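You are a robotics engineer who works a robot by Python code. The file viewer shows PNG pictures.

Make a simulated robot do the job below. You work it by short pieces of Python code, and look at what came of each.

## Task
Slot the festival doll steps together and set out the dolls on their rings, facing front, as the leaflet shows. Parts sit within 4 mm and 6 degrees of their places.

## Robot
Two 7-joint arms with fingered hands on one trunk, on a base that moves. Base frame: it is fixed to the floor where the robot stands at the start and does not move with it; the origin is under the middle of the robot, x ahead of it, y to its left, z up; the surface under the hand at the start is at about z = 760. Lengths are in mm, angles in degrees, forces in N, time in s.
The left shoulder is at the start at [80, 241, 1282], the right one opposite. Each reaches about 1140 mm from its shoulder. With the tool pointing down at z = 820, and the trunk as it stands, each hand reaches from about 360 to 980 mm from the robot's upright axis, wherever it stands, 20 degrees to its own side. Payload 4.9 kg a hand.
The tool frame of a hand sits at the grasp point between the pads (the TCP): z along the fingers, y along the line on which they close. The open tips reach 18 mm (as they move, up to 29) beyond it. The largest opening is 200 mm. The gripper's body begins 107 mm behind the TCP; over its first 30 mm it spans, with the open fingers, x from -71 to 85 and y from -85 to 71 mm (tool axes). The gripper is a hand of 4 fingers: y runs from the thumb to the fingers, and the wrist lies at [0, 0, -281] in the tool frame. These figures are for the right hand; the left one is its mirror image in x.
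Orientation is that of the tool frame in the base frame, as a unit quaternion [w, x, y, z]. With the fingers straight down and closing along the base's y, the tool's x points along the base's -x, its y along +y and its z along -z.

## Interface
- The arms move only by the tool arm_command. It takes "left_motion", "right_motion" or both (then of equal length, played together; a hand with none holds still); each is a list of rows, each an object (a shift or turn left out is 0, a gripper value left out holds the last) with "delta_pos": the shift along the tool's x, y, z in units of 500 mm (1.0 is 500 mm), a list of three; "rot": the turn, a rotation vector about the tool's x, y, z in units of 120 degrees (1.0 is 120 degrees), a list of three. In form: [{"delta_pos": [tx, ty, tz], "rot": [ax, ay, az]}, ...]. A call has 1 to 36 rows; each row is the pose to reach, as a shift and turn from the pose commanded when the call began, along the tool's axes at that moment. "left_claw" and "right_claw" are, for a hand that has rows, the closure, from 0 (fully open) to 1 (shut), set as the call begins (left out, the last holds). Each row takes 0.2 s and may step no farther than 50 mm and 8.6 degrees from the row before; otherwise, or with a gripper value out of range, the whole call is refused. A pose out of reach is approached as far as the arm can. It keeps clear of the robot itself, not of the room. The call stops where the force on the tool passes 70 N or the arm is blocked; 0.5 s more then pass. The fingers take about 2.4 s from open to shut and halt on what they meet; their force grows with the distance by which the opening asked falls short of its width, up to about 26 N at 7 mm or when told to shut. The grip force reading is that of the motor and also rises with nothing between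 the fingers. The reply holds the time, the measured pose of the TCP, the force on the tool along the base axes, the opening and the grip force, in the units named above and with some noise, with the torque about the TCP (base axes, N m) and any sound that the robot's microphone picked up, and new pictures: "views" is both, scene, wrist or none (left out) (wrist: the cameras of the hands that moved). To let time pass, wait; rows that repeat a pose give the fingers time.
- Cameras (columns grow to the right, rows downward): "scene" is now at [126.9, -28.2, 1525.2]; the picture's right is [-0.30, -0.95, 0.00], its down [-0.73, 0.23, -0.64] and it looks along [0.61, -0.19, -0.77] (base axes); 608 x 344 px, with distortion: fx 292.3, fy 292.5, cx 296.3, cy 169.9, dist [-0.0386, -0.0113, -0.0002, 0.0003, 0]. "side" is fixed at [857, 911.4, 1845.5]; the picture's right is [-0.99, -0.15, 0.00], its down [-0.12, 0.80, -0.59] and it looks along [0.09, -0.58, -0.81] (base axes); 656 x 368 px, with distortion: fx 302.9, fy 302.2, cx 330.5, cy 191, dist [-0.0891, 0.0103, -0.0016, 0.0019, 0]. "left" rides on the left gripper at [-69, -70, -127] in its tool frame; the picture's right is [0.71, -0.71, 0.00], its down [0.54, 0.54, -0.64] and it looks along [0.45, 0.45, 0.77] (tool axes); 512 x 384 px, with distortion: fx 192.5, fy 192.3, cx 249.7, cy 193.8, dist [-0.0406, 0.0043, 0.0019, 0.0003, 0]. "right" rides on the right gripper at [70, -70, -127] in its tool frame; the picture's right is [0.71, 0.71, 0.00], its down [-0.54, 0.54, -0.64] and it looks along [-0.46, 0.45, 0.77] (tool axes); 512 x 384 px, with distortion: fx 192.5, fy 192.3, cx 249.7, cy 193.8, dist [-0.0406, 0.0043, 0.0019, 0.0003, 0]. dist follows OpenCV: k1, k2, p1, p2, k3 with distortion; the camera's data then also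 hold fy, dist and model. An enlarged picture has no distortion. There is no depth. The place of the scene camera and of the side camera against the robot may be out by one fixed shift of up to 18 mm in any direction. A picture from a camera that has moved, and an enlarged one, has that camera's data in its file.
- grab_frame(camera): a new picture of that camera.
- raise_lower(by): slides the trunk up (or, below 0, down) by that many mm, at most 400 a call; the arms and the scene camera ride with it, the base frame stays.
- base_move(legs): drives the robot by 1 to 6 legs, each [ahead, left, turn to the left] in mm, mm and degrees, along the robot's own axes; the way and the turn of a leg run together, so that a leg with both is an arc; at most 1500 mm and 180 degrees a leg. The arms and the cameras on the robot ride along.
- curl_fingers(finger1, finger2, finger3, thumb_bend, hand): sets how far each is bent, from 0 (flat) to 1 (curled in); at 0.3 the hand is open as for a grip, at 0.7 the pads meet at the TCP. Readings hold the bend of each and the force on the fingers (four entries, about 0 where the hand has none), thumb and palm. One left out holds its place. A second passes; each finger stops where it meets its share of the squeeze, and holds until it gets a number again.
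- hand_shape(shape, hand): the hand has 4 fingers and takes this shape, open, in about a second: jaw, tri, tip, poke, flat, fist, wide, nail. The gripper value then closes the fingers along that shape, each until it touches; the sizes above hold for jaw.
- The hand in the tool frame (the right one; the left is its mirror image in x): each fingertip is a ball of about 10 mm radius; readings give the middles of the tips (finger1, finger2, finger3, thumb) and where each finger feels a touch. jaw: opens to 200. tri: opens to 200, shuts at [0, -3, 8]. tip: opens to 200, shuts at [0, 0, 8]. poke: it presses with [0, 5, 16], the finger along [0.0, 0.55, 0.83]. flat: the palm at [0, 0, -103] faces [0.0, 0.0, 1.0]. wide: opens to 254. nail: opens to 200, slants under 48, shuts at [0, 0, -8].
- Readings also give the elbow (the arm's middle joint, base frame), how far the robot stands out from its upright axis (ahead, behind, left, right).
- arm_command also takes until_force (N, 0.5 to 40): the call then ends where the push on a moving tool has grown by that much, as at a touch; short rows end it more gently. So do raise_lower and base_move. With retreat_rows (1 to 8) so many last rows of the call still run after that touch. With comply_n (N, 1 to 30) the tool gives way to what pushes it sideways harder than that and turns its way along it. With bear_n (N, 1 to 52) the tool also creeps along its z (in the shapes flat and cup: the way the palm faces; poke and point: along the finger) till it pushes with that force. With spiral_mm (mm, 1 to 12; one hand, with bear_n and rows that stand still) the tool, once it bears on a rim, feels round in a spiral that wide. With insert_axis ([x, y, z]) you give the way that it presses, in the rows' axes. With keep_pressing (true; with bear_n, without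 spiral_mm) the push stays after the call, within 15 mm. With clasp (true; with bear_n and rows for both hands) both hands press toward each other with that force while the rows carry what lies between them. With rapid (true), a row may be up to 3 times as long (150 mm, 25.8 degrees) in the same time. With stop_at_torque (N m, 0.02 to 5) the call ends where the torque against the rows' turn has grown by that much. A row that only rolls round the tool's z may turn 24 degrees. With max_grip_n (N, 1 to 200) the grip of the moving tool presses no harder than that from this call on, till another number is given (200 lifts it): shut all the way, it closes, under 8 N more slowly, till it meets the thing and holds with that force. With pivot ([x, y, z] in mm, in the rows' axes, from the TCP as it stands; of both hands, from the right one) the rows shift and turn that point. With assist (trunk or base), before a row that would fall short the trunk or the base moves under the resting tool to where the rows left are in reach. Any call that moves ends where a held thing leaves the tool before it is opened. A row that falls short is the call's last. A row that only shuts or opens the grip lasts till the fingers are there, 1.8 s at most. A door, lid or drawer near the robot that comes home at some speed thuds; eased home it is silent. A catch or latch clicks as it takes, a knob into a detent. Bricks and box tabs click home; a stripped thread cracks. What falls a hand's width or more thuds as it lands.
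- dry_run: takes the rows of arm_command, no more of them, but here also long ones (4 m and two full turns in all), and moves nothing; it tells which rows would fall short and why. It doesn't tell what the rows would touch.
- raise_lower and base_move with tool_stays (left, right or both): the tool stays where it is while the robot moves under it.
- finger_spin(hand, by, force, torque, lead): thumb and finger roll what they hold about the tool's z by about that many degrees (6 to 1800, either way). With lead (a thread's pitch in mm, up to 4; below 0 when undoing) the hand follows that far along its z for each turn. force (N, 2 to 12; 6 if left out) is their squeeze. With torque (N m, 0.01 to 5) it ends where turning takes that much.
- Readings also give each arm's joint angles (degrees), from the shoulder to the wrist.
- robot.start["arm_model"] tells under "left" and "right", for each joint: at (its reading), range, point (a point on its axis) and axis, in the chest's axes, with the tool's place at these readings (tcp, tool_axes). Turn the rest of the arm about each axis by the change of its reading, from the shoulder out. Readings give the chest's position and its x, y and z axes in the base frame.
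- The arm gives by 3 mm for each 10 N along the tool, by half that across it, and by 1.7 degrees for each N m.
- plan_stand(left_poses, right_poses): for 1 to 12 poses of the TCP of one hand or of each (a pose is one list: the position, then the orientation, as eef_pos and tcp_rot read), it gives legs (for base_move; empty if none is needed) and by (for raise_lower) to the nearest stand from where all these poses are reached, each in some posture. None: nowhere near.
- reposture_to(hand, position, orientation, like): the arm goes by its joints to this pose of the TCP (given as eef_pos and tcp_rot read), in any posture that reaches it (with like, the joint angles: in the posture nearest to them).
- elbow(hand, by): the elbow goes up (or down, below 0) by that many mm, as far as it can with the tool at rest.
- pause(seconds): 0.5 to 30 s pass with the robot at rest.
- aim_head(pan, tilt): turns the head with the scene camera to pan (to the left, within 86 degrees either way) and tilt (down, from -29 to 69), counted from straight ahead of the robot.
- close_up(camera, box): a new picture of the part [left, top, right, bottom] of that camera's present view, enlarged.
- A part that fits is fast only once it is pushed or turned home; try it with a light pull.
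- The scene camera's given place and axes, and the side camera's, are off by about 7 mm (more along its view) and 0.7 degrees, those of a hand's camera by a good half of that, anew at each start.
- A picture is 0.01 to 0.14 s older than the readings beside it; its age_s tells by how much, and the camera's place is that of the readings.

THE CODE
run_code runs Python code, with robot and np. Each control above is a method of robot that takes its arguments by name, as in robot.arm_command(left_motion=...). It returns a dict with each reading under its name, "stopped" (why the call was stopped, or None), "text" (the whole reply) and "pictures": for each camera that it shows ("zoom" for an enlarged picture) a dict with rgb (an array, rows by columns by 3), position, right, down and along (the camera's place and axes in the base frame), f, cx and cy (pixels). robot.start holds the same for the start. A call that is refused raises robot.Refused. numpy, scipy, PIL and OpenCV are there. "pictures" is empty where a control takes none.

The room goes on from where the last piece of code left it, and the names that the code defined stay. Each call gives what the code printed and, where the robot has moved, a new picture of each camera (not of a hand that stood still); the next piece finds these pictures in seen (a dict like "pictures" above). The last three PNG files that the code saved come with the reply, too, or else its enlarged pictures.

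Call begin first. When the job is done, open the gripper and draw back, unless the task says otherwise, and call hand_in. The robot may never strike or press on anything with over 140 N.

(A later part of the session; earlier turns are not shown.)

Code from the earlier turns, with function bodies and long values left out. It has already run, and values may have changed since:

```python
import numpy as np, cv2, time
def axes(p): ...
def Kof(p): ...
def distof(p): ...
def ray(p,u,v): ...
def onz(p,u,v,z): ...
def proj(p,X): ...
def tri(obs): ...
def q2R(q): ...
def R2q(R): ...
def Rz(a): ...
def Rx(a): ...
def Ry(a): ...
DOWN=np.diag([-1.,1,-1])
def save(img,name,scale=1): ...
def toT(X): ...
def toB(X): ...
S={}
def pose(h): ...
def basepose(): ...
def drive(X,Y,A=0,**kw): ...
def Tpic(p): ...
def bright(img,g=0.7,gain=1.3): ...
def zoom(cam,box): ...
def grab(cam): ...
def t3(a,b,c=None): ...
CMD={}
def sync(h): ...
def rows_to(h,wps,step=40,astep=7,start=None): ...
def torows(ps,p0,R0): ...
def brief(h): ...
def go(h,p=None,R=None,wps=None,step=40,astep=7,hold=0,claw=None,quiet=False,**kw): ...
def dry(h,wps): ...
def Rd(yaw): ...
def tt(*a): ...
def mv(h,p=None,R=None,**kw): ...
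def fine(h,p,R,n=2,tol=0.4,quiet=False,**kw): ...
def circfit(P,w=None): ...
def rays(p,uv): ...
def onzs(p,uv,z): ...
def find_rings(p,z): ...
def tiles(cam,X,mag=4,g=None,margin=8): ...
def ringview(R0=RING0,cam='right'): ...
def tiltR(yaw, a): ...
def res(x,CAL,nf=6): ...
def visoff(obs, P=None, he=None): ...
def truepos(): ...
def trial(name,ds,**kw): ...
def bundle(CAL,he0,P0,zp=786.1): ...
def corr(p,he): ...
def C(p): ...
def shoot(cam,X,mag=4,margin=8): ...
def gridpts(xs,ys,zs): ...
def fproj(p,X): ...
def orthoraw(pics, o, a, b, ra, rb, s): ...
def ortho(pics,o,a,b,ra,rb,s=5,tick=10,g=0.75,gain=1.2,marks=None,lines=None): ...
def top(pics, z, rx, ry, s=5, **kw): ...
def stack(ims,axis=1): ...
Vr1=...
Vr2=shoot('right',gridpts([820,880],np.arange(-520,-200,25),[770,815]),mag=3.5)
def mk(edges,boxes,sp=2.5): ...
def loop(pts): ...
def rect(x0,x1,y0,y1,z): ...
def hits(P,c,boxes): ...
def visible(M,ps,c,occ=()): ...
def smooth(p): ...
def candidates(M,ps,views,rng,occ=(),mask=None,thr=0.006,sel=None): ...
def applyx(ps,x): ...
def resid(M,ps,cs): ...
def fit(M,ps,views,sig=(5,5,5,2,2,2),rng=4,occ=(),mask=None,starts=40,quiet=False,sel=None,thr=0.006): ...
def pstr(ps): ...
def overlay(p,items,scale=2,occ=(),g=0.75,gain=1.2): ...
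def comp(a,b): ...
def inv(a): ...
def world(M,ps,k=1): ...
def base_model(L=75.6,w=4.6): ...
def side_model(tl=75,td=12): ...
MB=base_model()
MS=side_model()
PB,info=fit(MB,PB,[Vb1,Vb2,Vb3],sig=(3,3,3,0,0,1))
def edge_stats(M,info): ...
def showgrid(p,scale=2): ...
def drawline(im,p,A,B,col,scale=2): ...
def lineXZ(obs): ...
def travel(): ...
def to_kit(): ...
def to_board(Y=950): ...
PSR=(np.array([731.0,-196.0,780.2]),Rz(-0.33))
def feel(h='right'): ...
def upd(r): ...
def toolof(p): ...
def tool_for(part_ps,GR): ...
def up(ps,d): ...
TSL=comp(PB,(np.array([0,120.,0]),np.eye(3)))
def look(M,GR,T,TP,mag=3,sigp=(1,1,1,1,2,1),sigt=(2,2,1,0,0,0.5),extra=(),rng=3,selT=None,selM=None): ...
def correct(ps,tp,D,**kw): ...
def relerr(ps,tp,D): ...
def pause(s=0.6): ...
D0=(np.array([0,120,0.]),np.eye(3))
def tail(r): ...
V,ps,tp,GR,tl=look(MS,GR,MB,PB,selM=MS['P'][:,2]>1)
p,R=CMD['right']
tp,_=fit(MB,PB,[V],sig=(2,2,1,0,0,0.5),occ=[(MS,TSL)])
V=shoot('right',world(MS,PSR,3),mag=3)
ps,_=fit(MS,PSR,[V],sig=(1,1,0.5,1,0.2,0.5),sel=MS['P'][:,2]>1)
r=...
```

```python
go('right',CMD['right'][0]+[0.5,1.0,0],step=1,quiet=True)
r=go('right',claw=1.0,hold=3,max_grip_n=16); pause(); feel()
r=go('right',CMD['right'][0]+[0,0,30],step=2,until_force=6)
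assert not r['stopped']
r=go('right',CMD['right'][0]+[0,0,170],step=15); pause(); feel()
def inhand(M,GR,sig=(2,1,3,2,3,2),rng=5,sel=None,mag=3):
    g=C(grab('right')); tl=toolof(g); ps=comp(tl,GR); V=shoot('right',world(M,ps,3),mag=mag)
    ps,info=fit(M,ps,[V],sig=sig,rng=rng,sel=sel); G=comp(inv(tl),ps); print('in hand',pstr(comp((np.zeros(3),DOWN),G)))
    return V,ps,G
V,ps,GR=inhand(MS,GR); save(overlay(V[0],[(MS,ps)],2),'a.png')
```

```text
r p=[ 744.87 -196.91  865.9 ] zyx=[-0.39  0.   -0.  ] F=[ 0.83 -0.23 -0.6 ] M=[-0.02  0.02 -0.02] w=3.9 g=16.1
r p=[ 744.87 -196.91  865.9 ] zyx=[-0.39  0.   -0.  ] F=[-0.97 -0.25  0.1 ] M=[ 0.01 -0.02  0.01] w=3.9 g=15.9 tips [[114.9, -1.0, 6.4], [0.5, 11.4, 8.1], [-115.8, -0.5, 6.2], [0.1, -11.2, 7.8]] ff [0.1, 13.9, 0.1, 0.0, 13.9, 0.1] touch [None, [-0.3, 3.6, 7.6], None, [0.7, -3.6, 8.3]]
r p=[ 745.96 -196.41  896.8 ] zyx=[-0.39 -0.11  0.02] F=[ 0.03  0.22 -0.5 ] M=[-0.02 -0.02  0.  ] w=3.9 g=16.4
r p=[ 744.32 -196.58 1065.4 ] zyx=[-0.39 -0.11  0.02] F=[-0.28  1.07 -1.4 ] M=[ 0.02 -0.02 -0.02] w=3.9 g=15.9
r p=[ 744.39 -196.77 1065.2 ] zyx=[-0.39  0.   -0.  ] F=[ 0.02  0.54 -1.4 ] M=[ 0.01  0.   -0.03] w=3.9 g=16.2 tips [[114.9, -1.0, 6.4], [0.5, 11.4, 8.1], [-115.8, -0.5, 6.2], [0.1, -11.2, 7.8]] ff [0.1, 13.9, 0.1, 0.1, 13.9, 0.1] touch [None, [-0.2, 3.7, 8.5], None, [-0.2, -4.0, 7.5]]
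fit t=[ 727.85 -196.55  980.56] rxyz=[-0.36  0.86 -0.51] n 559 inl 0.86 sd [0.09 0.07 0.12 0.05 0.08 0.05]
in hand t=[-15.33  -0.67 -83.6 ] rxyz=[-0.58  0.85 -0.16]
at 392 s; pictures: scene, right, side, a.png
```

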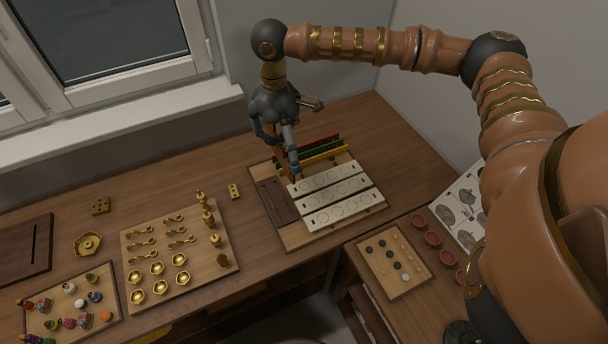

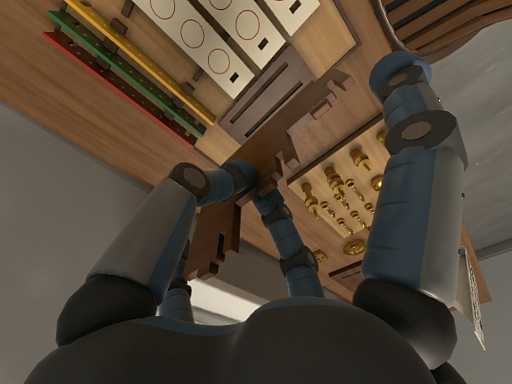

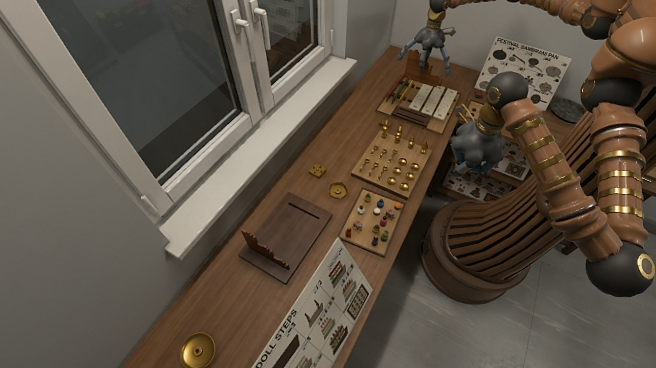

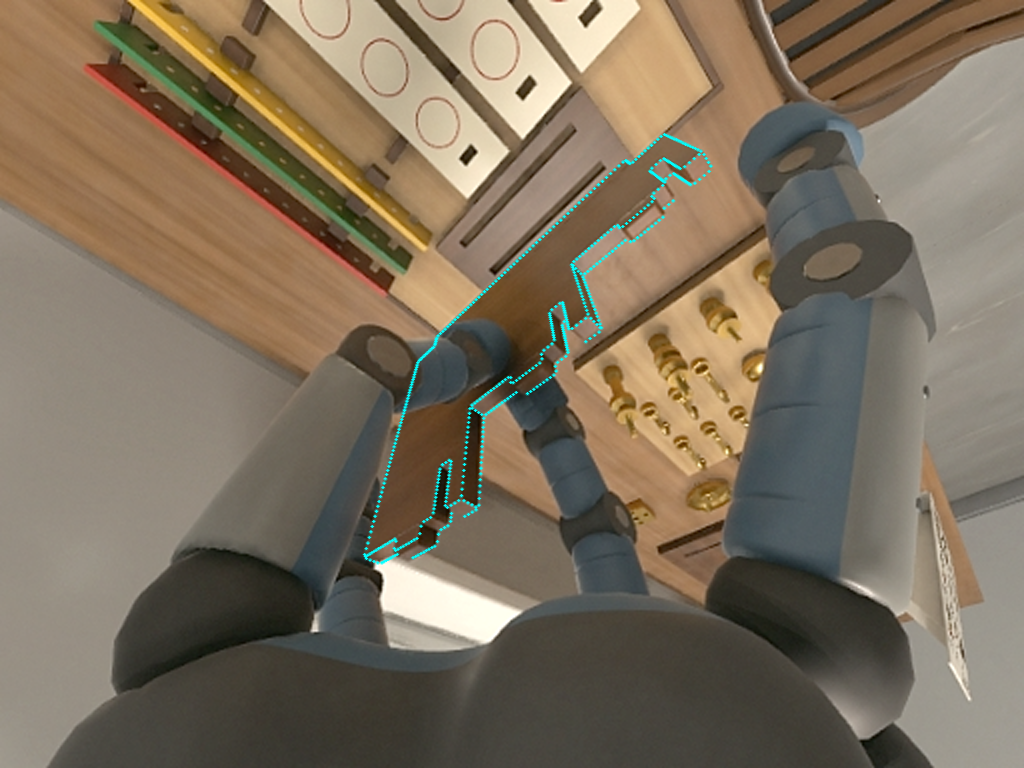

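```python
travel(); to_board(900)
PB=(np.array([913.2,735.6,779.4]),Rz(-1.0))
TSL=comp(PB,(np.array([0,120.,0]),np.eye(3))); TSR=comp(PB,(np.array([0,-120.,0]),np.eye(3)))
pt,Rt=tool_for(up(TSR,55),GR)
sync('right'); go('right',wps=[([880,610,1080],Rt),([910,612,pt[2]+30],Rt),(pt,Rt)],step=25,hold=1)
V,ps,tp,GR,tl=look(MS,GR,MB,PB,extra=[(MS,TSL)])
for h in (28,16,16):
    D=(np.array([0,-120,float(h)]),np.eye(3)); correct(ps,tp,D,step=4)
    V,ps,tp,GR,tl=look(MS,GR,MB,PB,extra=[(MS,TSL)]); e,a=relerr(ps,tp,D); print('err',e,a)
    if h==16 and np.abs(e[:2]).max()<1.0 and np.abs(a).max()<0.35: break
save(overlay(V[0],[(MS,ps),(MB,tp),(MS,comp(tp,D0))],2),'a.png')
```

```text
r p=[ 717.77 -279.46 1128.7 ] zyx=[ 0.08 -0.19  0.27] F=[ 0.15  0.48 -1.7 ] M=[ 0.03  0.03 -0.01] w=3.9 g=16.8
base [129.2  442.05  -0.3 ] None
base [150.66 902.66  -1.  ] None
r p=[923.57 613.8  916.3 ] zyx=[-0.86 -0.73  0.47] F=[ 0.77 -0.36  0.1 ] M=[-0.01  0.04 -0.03] w=3.9 g=15.5
fit t=[908.24 613.69 832.72] rxyz=[-0.04  0.11 -1.09] n 559 inl 0.87 sd [0.08 0.07 0.13 0.05 0.09 0.05]
fit t=[913.96 735.93 779.9 ] rxyz=[ 0.    0.   -0.98] n 498 inl 0.57 sd [0.06 0.05 0.1  0.   0.   0.03]
fit t=[910.78 617.22 808.97] rxyz=[-0.05  0.33 -1.1 ] n 559 inl 0.86 sd [0.08 0.07 0.12 0.05 0.08 0.05]
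fit t=[911.87 736.65 778.52] rxyz=[ 0.    0.   -0.97] n 391 inl 0.58 sd [0.07 0.05 0.15 0.   0.   0.03]
err [0.94 0.57 2.46] [-0.05  0.33 -0.12]
fit t=[911.81 616.14 796.03] rxyz=[-0.22 -0.17 -1.12] n 559 inl 0.88 sd [0.08 0.07 0.13 0.05 0.08 0.05]
fit t=[912.85 735.55 780.43] rxyz=[ 0.    0.   -0.98] n 451 inl 0.54 sd [0.08 0.05 0.1  0.   0.   0.03]
err [ 1.    0.59 -0.4 ] [-0.22 -0.17 -0.14]
at 409 s; pictures: scene, right, left, side, a.png
```

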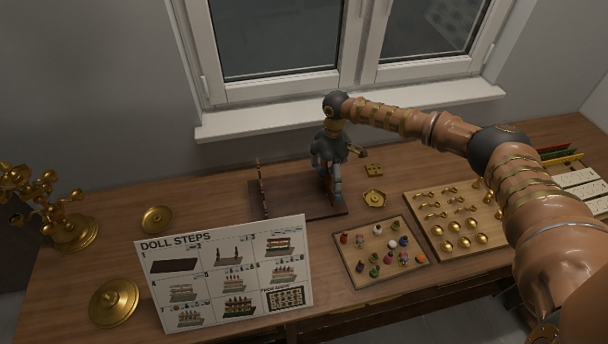

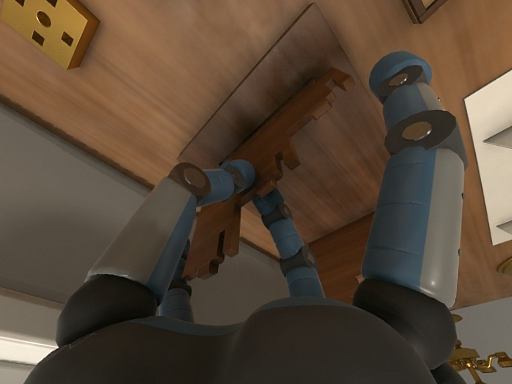

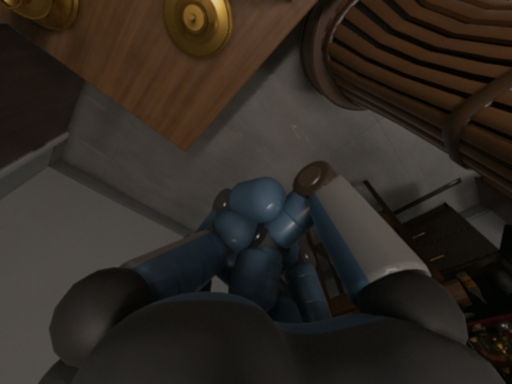

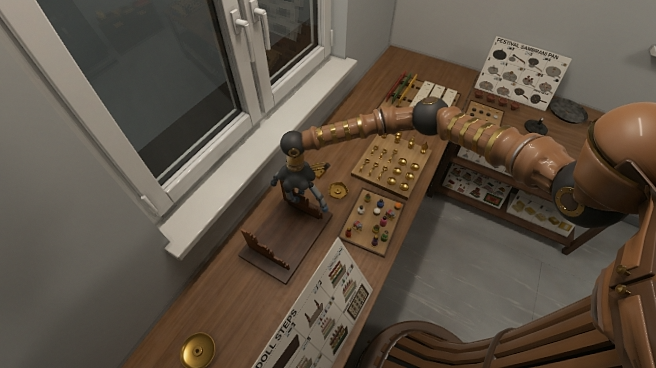

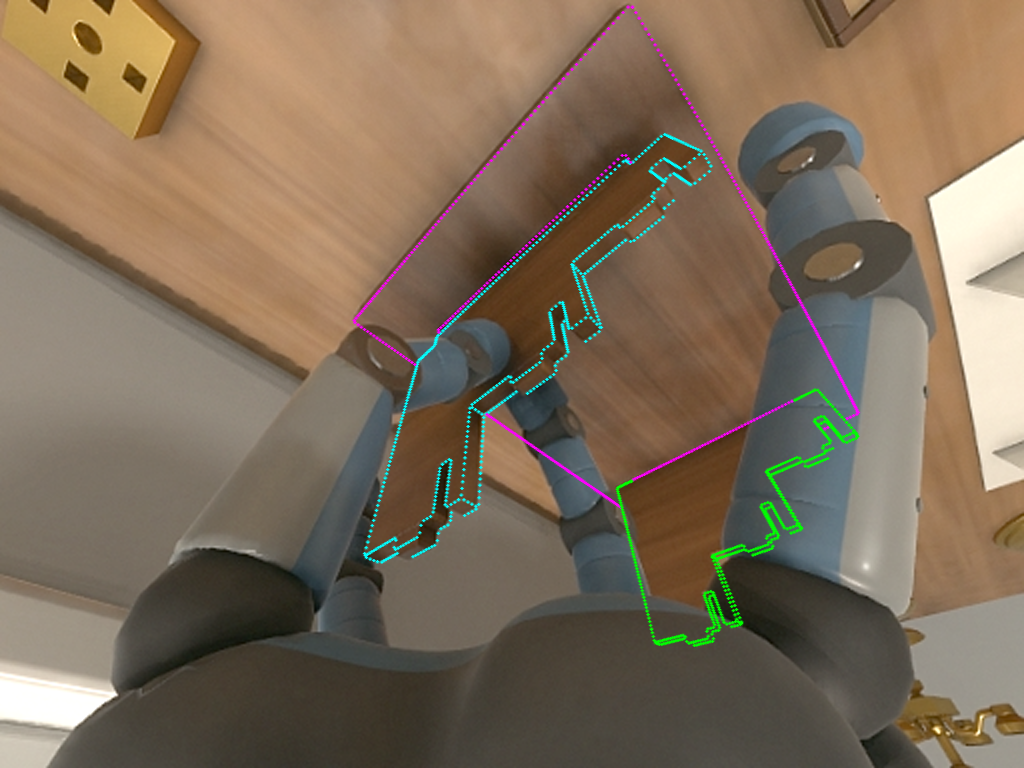

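```python
p,R=CMD['right']; d=-(tp[1]@e)
r=go('right',wps=[(p+[d[0],d[1],-1],R),(p+[d[0],d[1],-18],R)],step=0.8,until_force=4); tail(r)
pause(); feel()
D1=(np.array([0,-120,0.]),np.eye(3))
V,ps,tp,GR,tl=look(MS,GR,MB,PB,selM=MS['P'][:,2]>1,extra=[(MS,TSL)]); print('err',*relerr(ps,tp,D1)); save(V[0]['rgb'],'a.png')
```

```text
STOPPED: stopped in row 12 (right hand): the force on the tool changed by as much as was asked; the commanded pose now lies on the row's line, as far along as the tool got
r p=[924.34 616.63 874.  ] zyx=[-0.86 -1.21  0.44] F=[ 2.02 -0.01  0.6 ] M=[-0.02 -0.02  0.02] w=3.9 g=15.4
>> ["stopped in row 12 (right hand): the force on the tool changed by as much as was asked; the commanded pose now lies on the row's line, as far along as the tool got"] []
r p=[925.35 614.44 874.5 ] zyx=[-0.86 -1.21  0.44] F=[1.05 0.91 1.1 ] M=[ 0.03  0.   -0.01] w=3.9 g=16.2 tips [[114.9, -1.0, 6.4], [0.5, 11.4, 8.1], [-115.8, -0.5, 6.2], [0.0, -11.2, 6.7]] ff [0.0, 14.4, 0.0, 0.0, 14.3, 0.0] touch [None, [-0.2, 3.1, 8.1], None, [-0.3, -4.3, 8.4]]
fit t=[911.6  615.24 790.64] rxyz=[-0.29 -0.44 -1.55] n 470 inl 0.87 sd [0.09 0.16 0.14 0.13 0.1  0.06]
fit t=[914.41 735.59 780.87] rxyz=[ 0.    0.   -0.97] n 426 inl 0.56 sd [0.08 0.06 0.1  0.   0.   0.04]
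err [-0.77 -0.38  9.77] [-0.29 -0.45 -0.58]
at 413 s; pictures: scene, right, side, a.png
```

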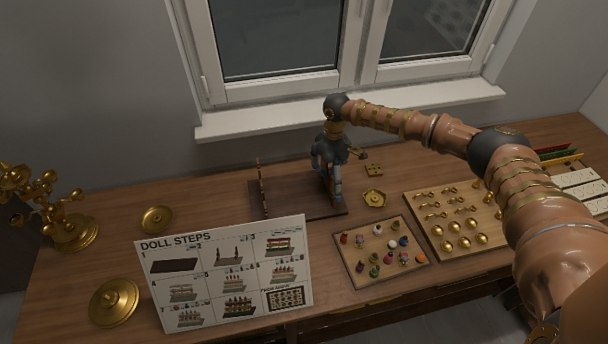

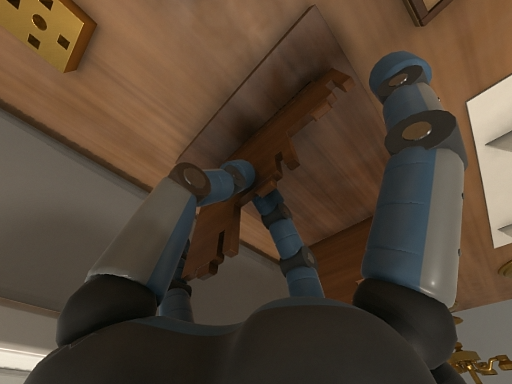

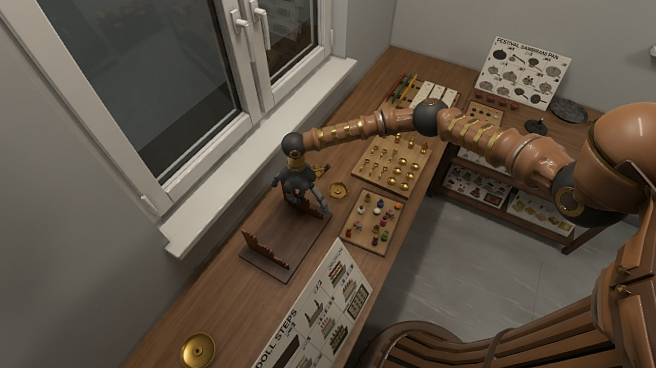

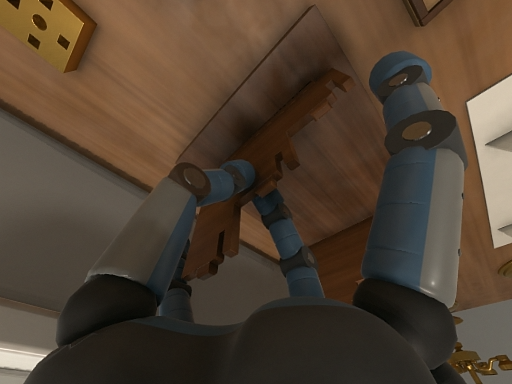

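```python
sync('right'); correct(ps,tp,(np.array([0.1,-120,10.5]),np.eye(3)),step=1); pause(); feel()
r=go('right',CMD['right'][0]+[0,0,-13],step=0.6,until_force=5); tail(r); pause(); feel()
V,ps,tp,GR,tl=look(MS,GR,MB,PB,selM=MS['P'][:,2]>1,extra=[(MS,TSL)]); print('err',*relerr(ps,tp,D1)); save(V[0]['rgb'],'a.png')
```

```text
r p=[926.28 615.42 873.7 ] zyx=[-0.03 -0.67  0.82] F=[-0.42  0.27 -1.8 ] M=[-0.02 -0.03 -0.04] w=3.9 g=15.9 tips [[114.9, -1.0, 6.4], [0.5, 11.4, 8.1], [-115.8, -0.5, 6.2], [0.0, -11.2, 6.7]] ff [0.0, 14.1, 0.0, 0.0, 13.9, 0.1] touch [None, [0.2, 4.2, 7.3], None, [-0.3, -3.8, 7.8]]
STOPPED: stopped in row 22 (right hand): the force on the tool changed by as much as was asked; the commanded pose now lies on the row's line, as far along as the tool got
r p=[926.45 616.12 863.4 ] zyx=[ 0.08 -0.8   0.72] F=[ 0.56 -0.97  0.3 ] M=[-0.02  0.03 -0.04] w=3.9 g=16.1
>> ["stopped in row 22 (right hand): the force on the tool changed by as much as was asked; the commanded pose now lies on the row's line, as far along as the tool got"] []
r p=[926.45 616.12 863.4 ] zyx=[-0.03 -0.67  0.82] F=[-0.37 -0.45  0.2 ] M=[ 0.02 -0.02  0.02] w=3.9 g=15.9 tips [[114.9, -1.0, 6.4], [0.5, 11.4, 8.1], [-115.8, -0.5, 6.2], [0.0, -11.2, 6.7]] ff [0.0, 14.4, 0.1, 0.1, 14.3, 0.0] touch [None, [-0.5, 4.0, 8.1], None, [-0.4, -3.5, 8.5]]
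fit t=[912.81 615.4  778.88] rxyz=[ 0.01 -0.13 -0.7 ] n 470 inl 0.88 sd [0.09 0.16 0.13 0.13 0.09 0.06]
fit t=[914.83 735.47 779.82] rxyz=[ 0.    0.   -1.02] n 449 inl 0.52 sd [0.09 0.05 0.1  0.   0.   0.04]
err [ 0.12 -0.09 -0.93] [ 0.01 -0.13  0.32]
at 420 s; pictures: scene, right, side, a.png
```

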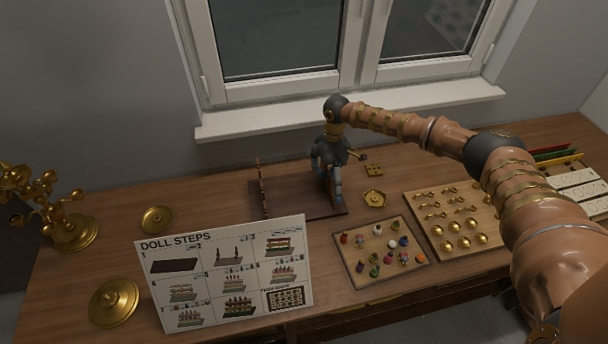

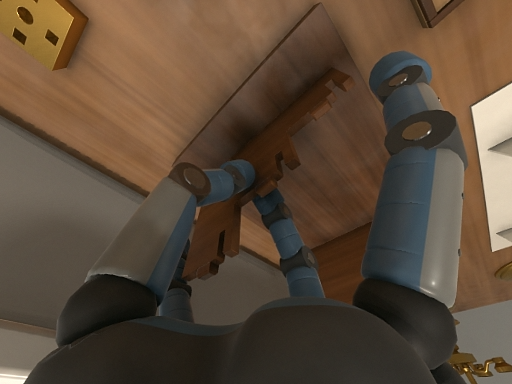

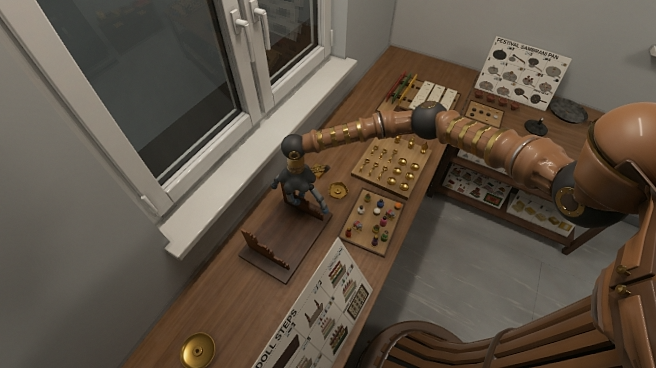

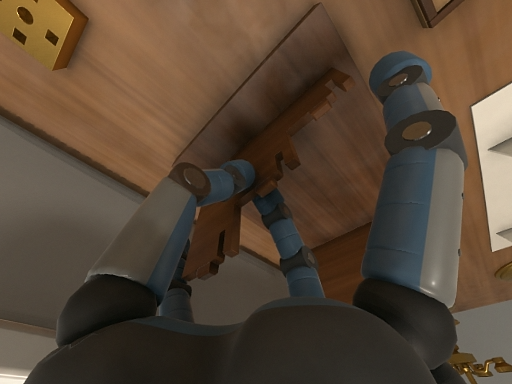

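```python
r=go('right',CMD['right'][0]+[0,0,-5],step=0.5,until_force=10); tail(r); pause(); feel()
go('right',CMD['right'][0]+[0,0,3.5],step=1,quiet=True)
r=go('right',claw=0.85,hold=4); pause()
p,R=CMD['right']
r=go('right',wps=[(p+[-3,0,42],R),(p+[-28,0,50],R)],step=6,until_force=4); tail(r)
p,R=CMD['right']
r=go('right',wps=[(p+[0,0,70],R)],step=15)
r=go('right',wps=[([890,735,1010],Rd(-45))],step=30,claw=0.2,hold=8)
def survey_sides(V):
    tp,_=fit(MB,PB,[V],sig=(2,2,1,0,0,0.5),occ=[(MS,TSL),(MS,TSR)]); out=[]
    for D in (D0,D1):
        ps,_=fit(MS,comp(tp,D),[V],sig=(1,1,1,2,0.5,0.5),sel=MS['P'][:,2]>1,quiet=True); print('err',*relerr(ps,tp,D)); out.append(ps)
    return tp,out
V=shoot('right',np.r_[world(MS,TSL,3),world(MS,TSR,3),world(MB,PB,4)],mag=3)
tp,(a,b_)=survey_sides(V)
save(overlay(V[0],[(MS,a),(MB,tp),(MS,b_)],2),'a.png')
```

```text
STOPPED: stopped in row 10 (right hand): the force on the tool changed by as much as was asked; the commanded pose now lies on the row's line, as far along as the tool got
r p=[926.67 616.09 863.2 ] zyx=[ 0.08 -0.78  0.84] F=[-0.36 -0.77  1.2 ] M=[-0.01 -0.01  0.01] w=3.9 g=16.2
>> ["stopped in row 10 (right hand): the force on the tool changed by as much as was asked; the commanded pose now lies on the row's line, as far along as the tool got"] []
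r p=[925.93 616.36 863.1 ] zyx=[ 0.08 -0.78  0.84] F=[ 1.69 -0.55  1.8 ] M=[ 0.01  0.01 -0.02] w=3.9 g=16.1 tips [[114.9, -1.0, 6.4], [0.5, 11.4, 8.1], [-115.8, -0.5, 6.2], [-0.8, -10.7, 6.6]] ff [0.0, 15.0, 0.0, 0.0, 15.2, 0.0] touch [None, [-0.4, 3.8, 8.0], None, [0.1, -3.7, 8.1]]
r p=[927.54 616.62 865.7 ] zyx=[-0.03 -0.76  0.95] F=[-0.47 -0.17  0.8 ] M=[-0.    0.03  0.02] w=29.4 g=0.1
r p=[898.47 617.85 917.7 ] zyx=[-0.03 -0.8   0.72] F=[-0.07  0.19  0.  ] M=[ 0.03 -0.01  0.03] w=29.4 g=0.0
r p=[898.72 615.39 986.  ] zyx=[ 0.08 -0.78  0.84] F=[-0.68  0.71 -0.5 ] M=[ 0.02 -0.    0.  ] w=29.4 g=0.1
r p=[ 890.14  735.18 1011.4 ] zyx=[-45.09  -0.05   0.22] F=[ 0.77  0.81 -0.6 ] M=[-0.   -0.02 -0.01] w=158.5 g=0.1
fit t=[913.48 736.25 780.33] rxyz=[ 0.    0.   -0.98] n 455 inl 0.89 sd [0.04 0.05 0.09 0.   0.   0.02]
err [-0.08 -0.3  -0.4 ] [-0.1   0.31  0.07]
err [ 0.35 -0.03 -0.38] [ 0.04  0.02 -0.04]
at 437 s; pictures: scene, right, side, a.png
```

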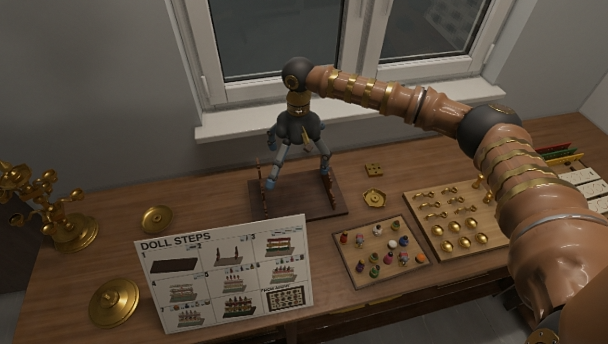

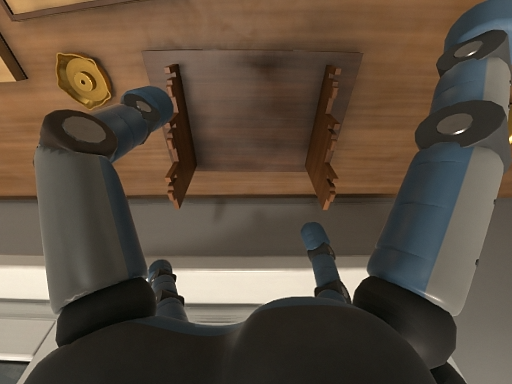

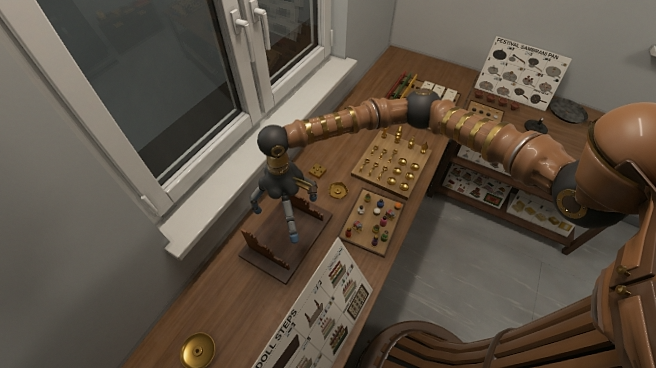

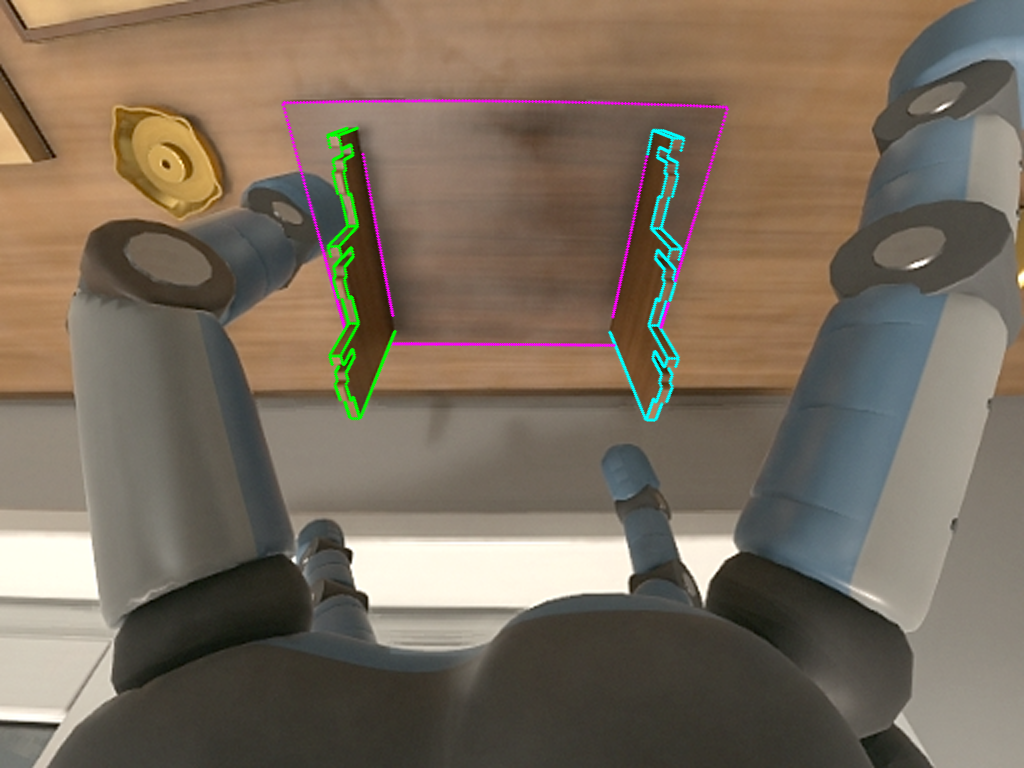

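```python
travel()
fine('right',[720,600,1130],Rd(-45),n=0)
ims=[]
def hs(tag):
    pause(0.5); print(tag,S['right_shape'],S['right_gripper_width'],S['right_fingertips'],S['right_bend'],S['right_finger_force'],S['right_finger forces'])
def pic():
    sg=grab('scene'); uv=proj(sg,pose('right')[0]+[0,0,45])[0]
    z=zoom('scene',[uv[0]-75,uv[1]-55,uv[0]+75,uv[1]+55]); ims.append(stack([bright(z['rgb']),bright(grab('right')['rgb'])]))
upd(robot.hand_shape(shape='tri',hand='right')); hs('tri open')
go('right',claw=0.85,hold=10,quiet=True); hs('tri .85'); pic()
upd(robot.hand_shape(shape='jaw',hand='right')); hs('jaw open')
go('right',claw=0.8,hold=10,quiet=True); hs('jaw .8')
go('right',claw=0.88,hold=4,quiet=True); hs('jaw .88'); pic()
upd(robot.hand_shape(shape='tip',hand='right')); hs('tip open')
upd(robot.curl_fingers(finger1=1,finger3=1,hand='right')); hs('tuck'); pause(1.5); hs('tuck')
upd(robot.curl_fingers(finger2=0.6,thumb_bend=0.6,hand='right')); hs('tuck .6'); pause(1); hs('tuck .6'); pic()
save(stack(ims,0),'a.png')
```

```text
r p=[ 771.01  584.45 1131.1 ] zyx=[-0.04 -0.13 -0.09] F=[-0.33  0.62 -0.4 ] M=[-0.01  0.01 -0.02] w=158.5 g=0.0
r p=[ 718.84  599.41 1126.2 ] zyx=[-44.84   0.47  -0.01] F=[ 0.05 -0.73  0.4 ] M=[0.03 0.   0.  ] w=158.5 g=0.0
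tri open tri 199.9 [[110.5, 0.5, 8.1], [0.1, 109.7, 7.5], [-110.1, -0.2, 7.9], [-0.1, -109.9, 9.2]] [0.3, 0.3, 0.3, 0.3] 0.0 [0.1, 0.1, 0.0, 0.1, 0.1, 0.0]
tri .85 tri 30.5 [[24.9, 0.4, 7.9], [-0.2, 24.7, 7.8], [-24.0, -0.4, 8.4], [0.3, -25.0, 7.1]] [0.64, 0.64, 0.64, 0.64] 0.1 [0.1, 0.0, 0.1, 0.0, 0.1, 0.0]
jaw open jaw 199.0 [[108.3, 0.2, 8.6], [0.0, 109.5, 8.5], [-109.1, 0.4, 8.7], [0.3, -110.0, 8.0]] [0.3, 0.3, 0.3, 0.3] 0.0 [0.0, 0.0, 0.0, 0.0, 0.1, 0.1]
jaw .8 jaw 39.7 [[28.1, -0.6, 7.3], [0.0, 30.7, 7.5], [-30.0, -0.1, 8.4], [0.3, -30.6, 7.9]] [0.62, 0.62, 0.62, 0.62] 0.0 [0.0, 0.1, 0.1, 0.0, 0.1, 0.1]
jaw .88 jaw 23.4 [[21.1, -0.4, 7.9], [0.3, 20.4, 7.5], [-22.0, -0.2, 8.5], [0.8, -21.7, 7.6]] [0.65, 0.66, 0.66, 0.65] 0.0 [0.0, 0.0, 0.0, 0.0, 0.0, 0.1]
tip open tip 199.0 [[143.9, -0.1, -12.0], [-0.4, 110.1, 7.5], [-144.5, 0.0, -13.1], [-0.1, -110.0, 7.9]] [0.0, 0.3, 0.0, 0.3] 0.1 [0.0, 0.0, 0.0, 0.1, 0.0, 0.0]
tuck fingers 132.1 [[96.9, 0.5, 14.5], [-0.4, 110.1, 7.5], [-100.8, 0.3, 11.2], [-0.1, -110.0, 7.9]] [0.34, 0.3, 0.33, 0.3] 0.1 [0.0, 0.0, 0.0, 0.1, 0.0, 0.0]
tuck fingers 99.9 [[33.3, -0.1, 12.1], [-0.4, 110.1, 7.5], [-37.5, -0.5, 8.3], [-0.1, -110.0, 7.9]] [0.59, 0.3, 0.59, 0.33] 0.0 [0.0, 0.0, 0.0, 0.0, 0.0, 0.0]
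tuck .6 fingers 21.4 [[3.6, -0.2, -1.5], [0.5, 59.2, 12.7], [-9.3, 0.1, -6.4], [0.0, -35.6, 7.2]] [0.74, 0.5, 0.74, 0.6] 0.1 [0.1, 0.1, 0.0, 0.0, 0.1, 0.1]
tuck .6 fingers 21.3 [[3.6, -0.2, -1.5], [0.6, 34.8, 8.3], [-9.3, 0.1, -6.4], [0.0, -35.6, 7.2]] [0.74, 0.6, 0.74, 0.61] 0.1 [0.0, 0.1, 0.0, 0.0, 0.0, 0.1]
at 469 s; pictures: scene, right, side, a.png
```

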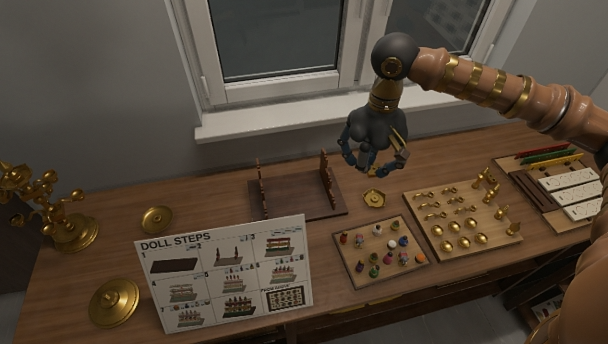

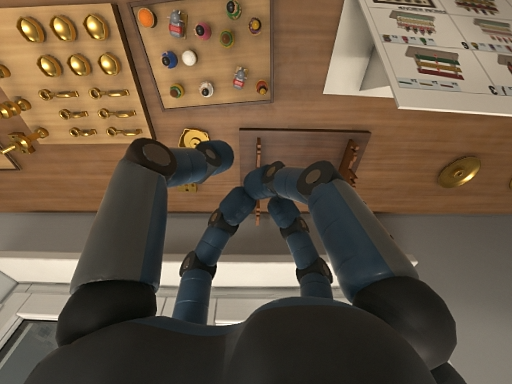

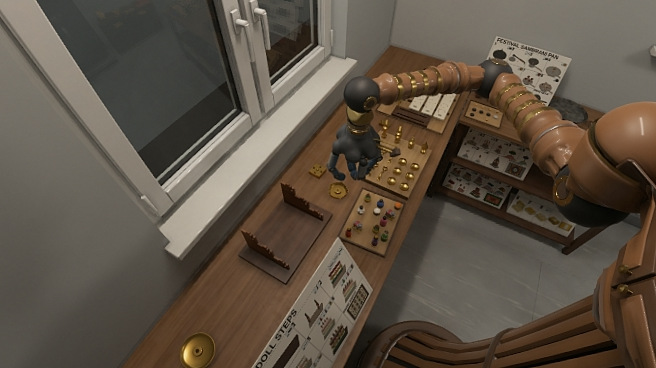

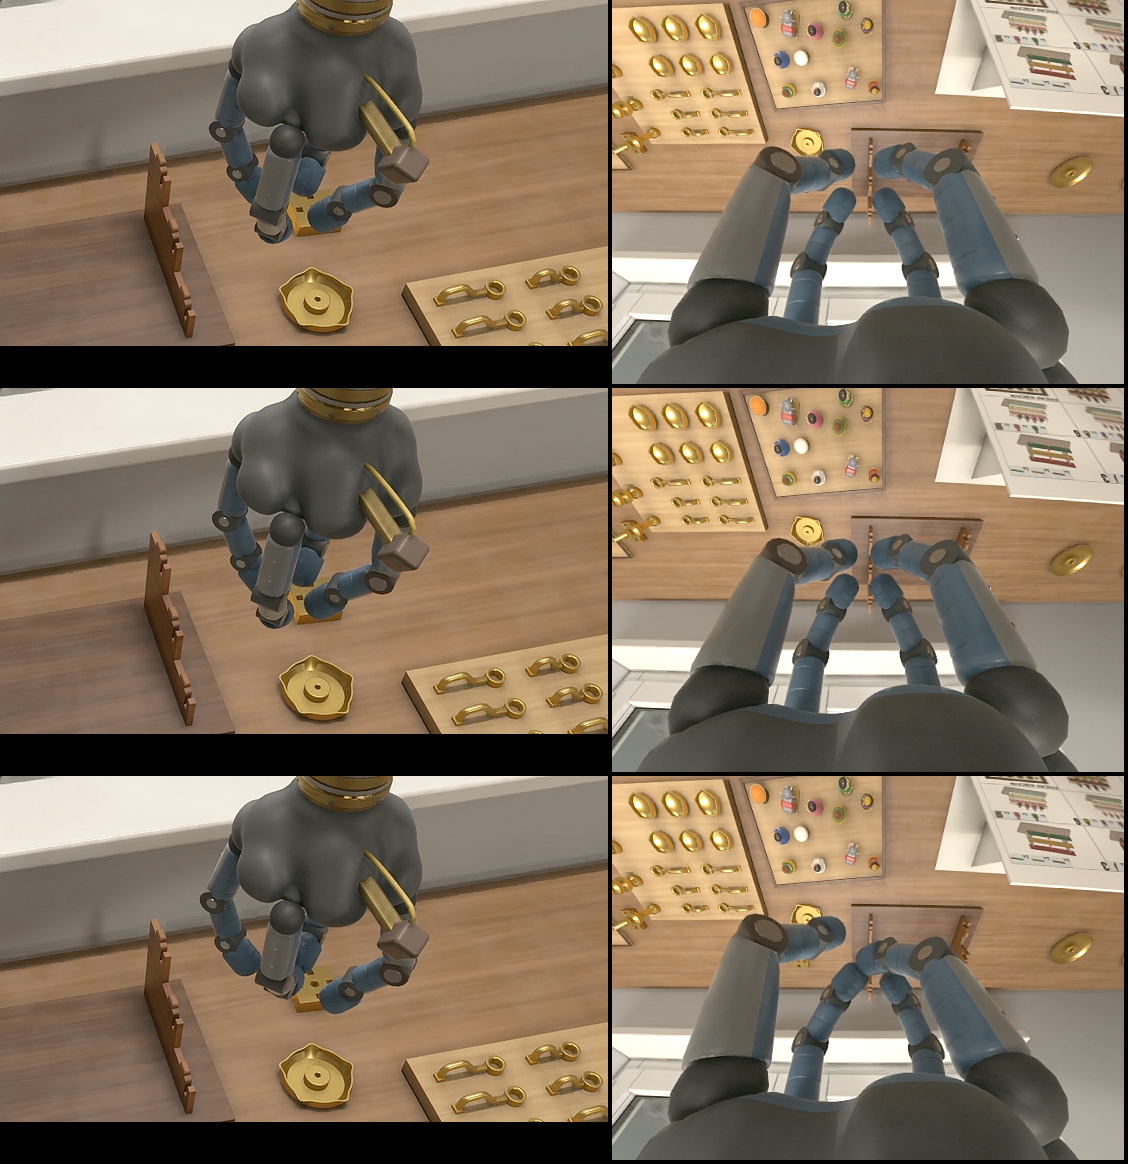

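```python
upd(robot.hand_shape(shape='jaw',hand='right')); pause(1)
def fingerprofile(tag):
    g=C(grab('right')); tl=toolof(g)
    pts=gridpts([0],np.arange(-90,1,15),np.arange(-100,21,15))@tl[1].T+tl[0]
    V=shoot('right',pts,mag=2.5)
    return ortho(V,tl[0]+tl[1]@[11,0,0],tl[1][:,1],tl[1][:,2],(-100,20),(-125,30),5)
go('right',claw=0.68,hold=10,quiet=True); hs('jaw .68'); i1=fingerprofile('')
go('right',claw=0.87,hold=5,quiet=True); hs('jaw .87'); i2=fingerprofile('')
save(stack([i1,i2]),'a.png')
# outline seen by the head camera on the thumb's plane
tl=pose('right'); sg=grab('scene'); uv=proj(sg,tl[0]+[0,0,45])[0]
z=zoom('scene',[uv[0]-55,uv[1]-35,uv[0]+55,uv[1]+35]); save(bright(z['rgb']),'b.png',2)
```

```text
jaw .68 jaw 65.2 [[42.9, 0.2, 8.1], [0.4, 42.2, 8.3], [-40.5, -0.6, 7.6], [-0.9, -41.8, 7.4]] [0.57, 0.57, 0.57, 0.57] 0.1 [0.1, 0.0, 0.1, 0.0, 0.0, 0.1]
jaw .87 jaw 25.7 [[22.4, 0.2, 8.2], [-0.1, 21.9, 8.5], [-21.9, 0.7, 8.3], [0.2, -22.0, 7.7]] [0.65, 0.65, 0.65, 0.65] 0.1 [0.0, 0.0, 0.1, 0.1, 0.0, 0.0]
at 479 s; pictures: scene, right, side, a.png, b.png
```

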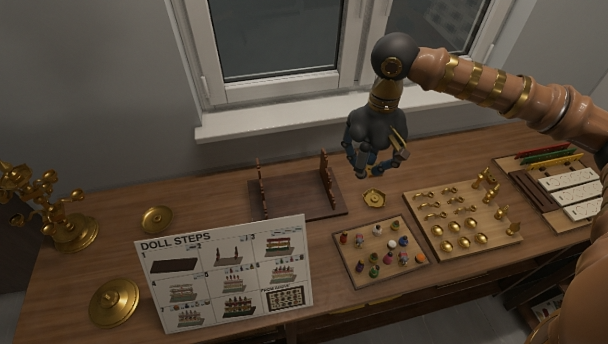

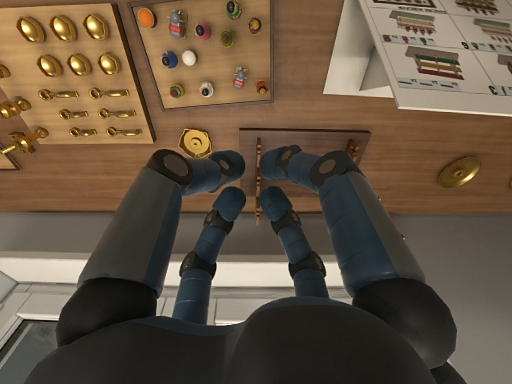

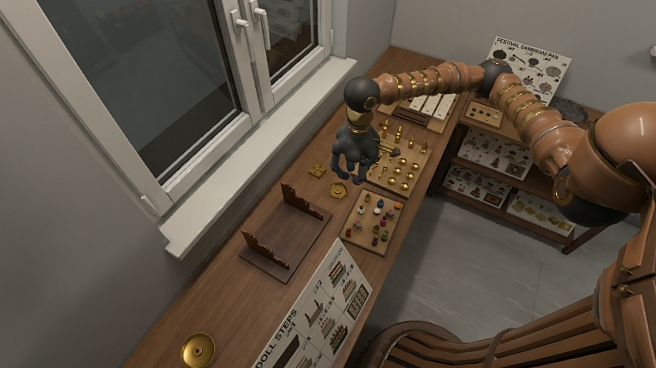

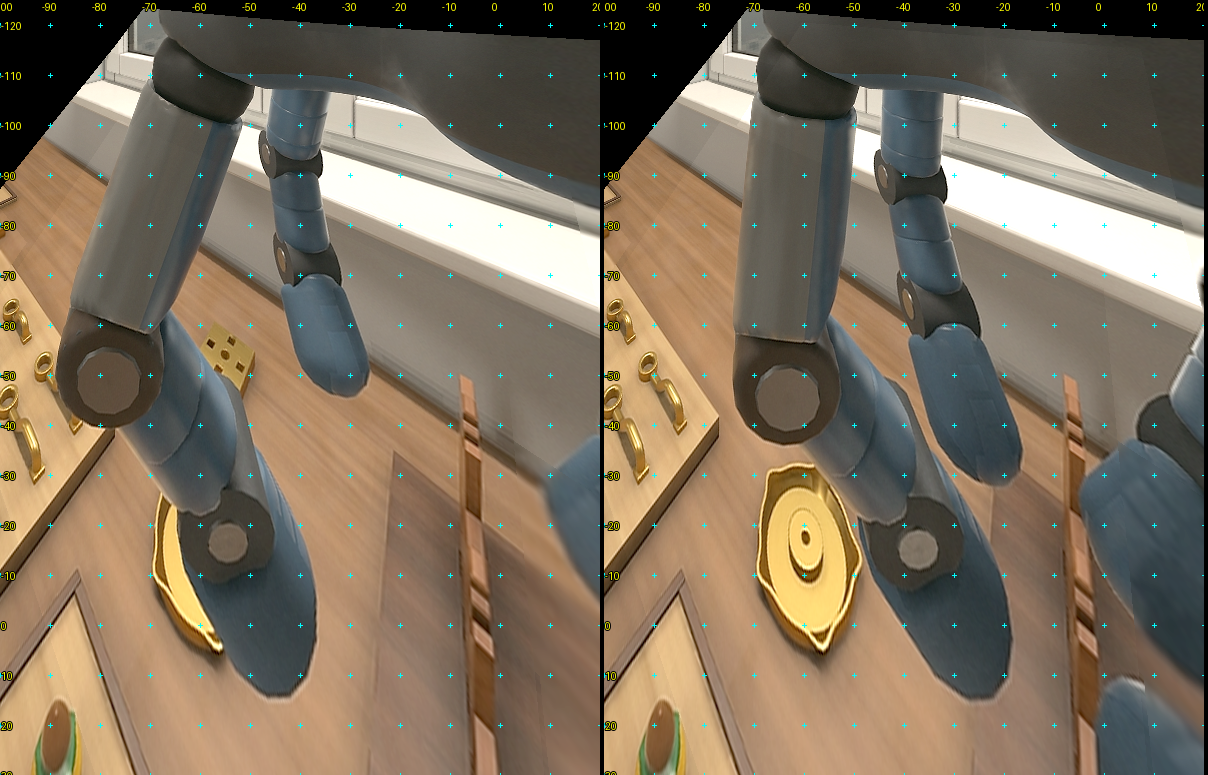

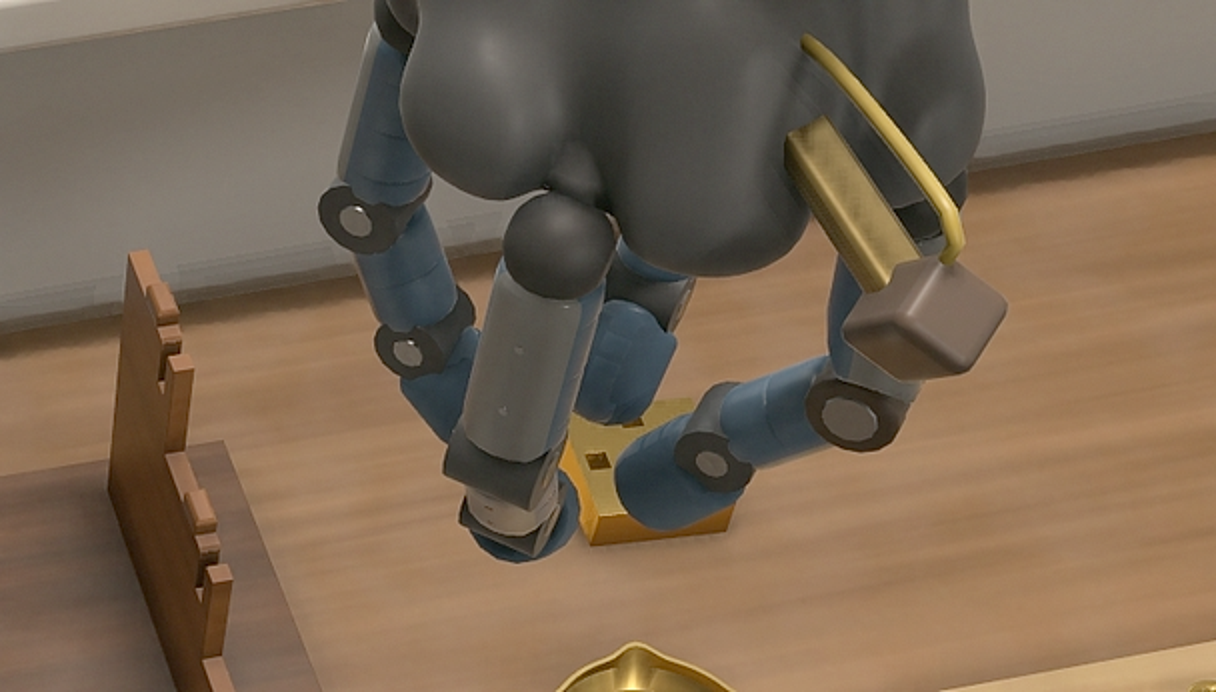

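```python
def riser_model(L=145,H=44.5,t=2.9,nw=4.7,nd=22.5):
    pts=[(-L,0),(-L,H),(L,H),(L,0),(120+nw,0),(120+nw,nd),(120-nw,nd),(120-nw,0),(-120+nw,0),(-120+nw,nd),(-120-nw,nd),(-120-nw,0)]
    e=loop([(-t,y,z) for y,z in pts])+loop([(t,y,z) for y,z in pts])+[((-t,y,z),(t,y,z)) for y,z in pts]
    b=[((-t,-L,nd),(t,L,H)),((-t,-L,0),(t,-120-nw,H)),((-t,120+nw,0),(t,L,H)),((-t,-120+nw,0),(t,120-nw,H))]
    return mk(e,b)
MR=riser_model()
PR={}
for n,x in (('yellow',825.3),('green',860.3),('red',895.3)): PR[n]=(np.array([x,-370.3,765.5]),Rz(-0.35))
for V in (Vr1,Vr2):
    for n in PR:
        ps,info=fit(MR,PR[n],[V],sig=(2,2,2,0.2,1,0.5),occ=[(MR,PR[m]) for m in PR if m!=n])
ps,info=fit(MR,PR['yellow'],[Vr1],sig=(2,2,2,0.2,1,0.5)); edge_stats(MR,info)
t_,R_=ps
save(stack([ortho(Vr1,t_+R_@[-2.9,0,0],R_[:,1],R_[:,2],(155,85),(55,-8),9,tick=5),ortho(Vr1,t_+R_@[-2.9,0,0],R_[:,1],R_[:,2],(-85,-155),(55,-8),9,tick=5)]),'a.png')
save(stack([ortho(Vr2,t_+R_@[0,0,44.5],R_[:,1],R_[:,0],(155,85),(15,-15),9,tick=5),ortho(Vr1,t_+R_@[0,0,44.5],R_[:,1],R_[:,0],(155,85),(15,-15),9,tick=5)]),'b.png')
```

```text
fit t=[ 823.42 -370.29  766.31] rxyz=[-0.05  0.62 -0.39] n 461 inl 0.89 sd [0.09 0.15 0.19 0.17 0.12 0.1 ]
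fit t=[ 861.79 -369.03  764.09] rxyz=[ 0.02 -1.58 -0.33] n 463 inl 0.82 sd [0.17 0.16 0.28 0.18 0.13 0.12]
fit t=[ 893.63 -370.75  766.31] rxyz=[-0.01  0.29 -0.37] n 328 inl 0.96 sd [0.22 0.15 0.26 0.17 0.46 0.14]
fit t=[ 825.75 -370.11  767.39] rxyz=[ 0.   -0.57 -0.45] n 445 inl 0.94 sd [0.06 0.26 0.52 0.19 0.08 0.03]
fit t=[ 860.76 -370.51  766.5 ] rxyz=[ 0.01 -0.47 -0.44] n 447 inl 0.89 sd [0.07 0.18 0.32 0.19 0.08 0.05]
fit t=[ 896.15 -370.55  766.78] rxyz=[-0.01 -1.17 -0.43] n 451 inl 0.88 sd [0.1  0.17 0.32 0.19 0.09 0.07]
fit t=[ 823.42 -370.29  766.31] rxyz=[-0.05  0.62 -0.39] n 461 inl 0.89 sd [0.09 0.15 0.19 0.17 0.12 0.1 ]
0 ((-2.9, -145, 0), (-2.9, -145, 44.5)) 17 17 0.04
1 ((-2.9, -145, 44.5), (-2.9, 145, 44.5)) 115 115 0.01
2 ((-2.9, 145, 44.5), (-2.9, 145, 0)) 17 17 0.03
3 ((-2.9, 145, 0), (-2.9, 124.7, 0)) 12 12 1.36
4 ((-2.9, 124.7, 0), (-2.9, 124.7, 22.5)) 13 13 0.12
5 ((-2.9, 124.7, 22.5), (-2.9, 115.3, 22.5)) 4 4 0.56
6 ((-2.9, 115.3, 22.5), (-2.9, 115.3, 0)) 13 13 0.03
7 ((-2.9, 115.3, 0), (-2.9, -115.3, 0)) 84 91 -0.07
8 ((-2.9, -115.3, 0), (-2.9, -115.3, 22.5)) 13 13 0.02
9 ((-2.9, -115.3, 22.5), (-2.9, -124.7, 22.5)) 4 4 0.66
10 ((-2.9, -124.7, 22.5), (-2.9, -124.7, 0)) 13 13 0.05
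11 ((-2.9, -124.7, 0), (-2.9, -145, 0)) 12 12 -0.01
13 ((2.9, -145, 44.5), (2.9, 145, 44.5)) 115 115 -0.02
16 ((2.9, 124.7, 0), (2.9, 124.7, 22.5)) 7 7 0.2
22 ((2.9, -124.7, 22.5), (2.9, -124.7, 0)) 7 7 0.24
at 479 s; pictures: a.png, b.png
```

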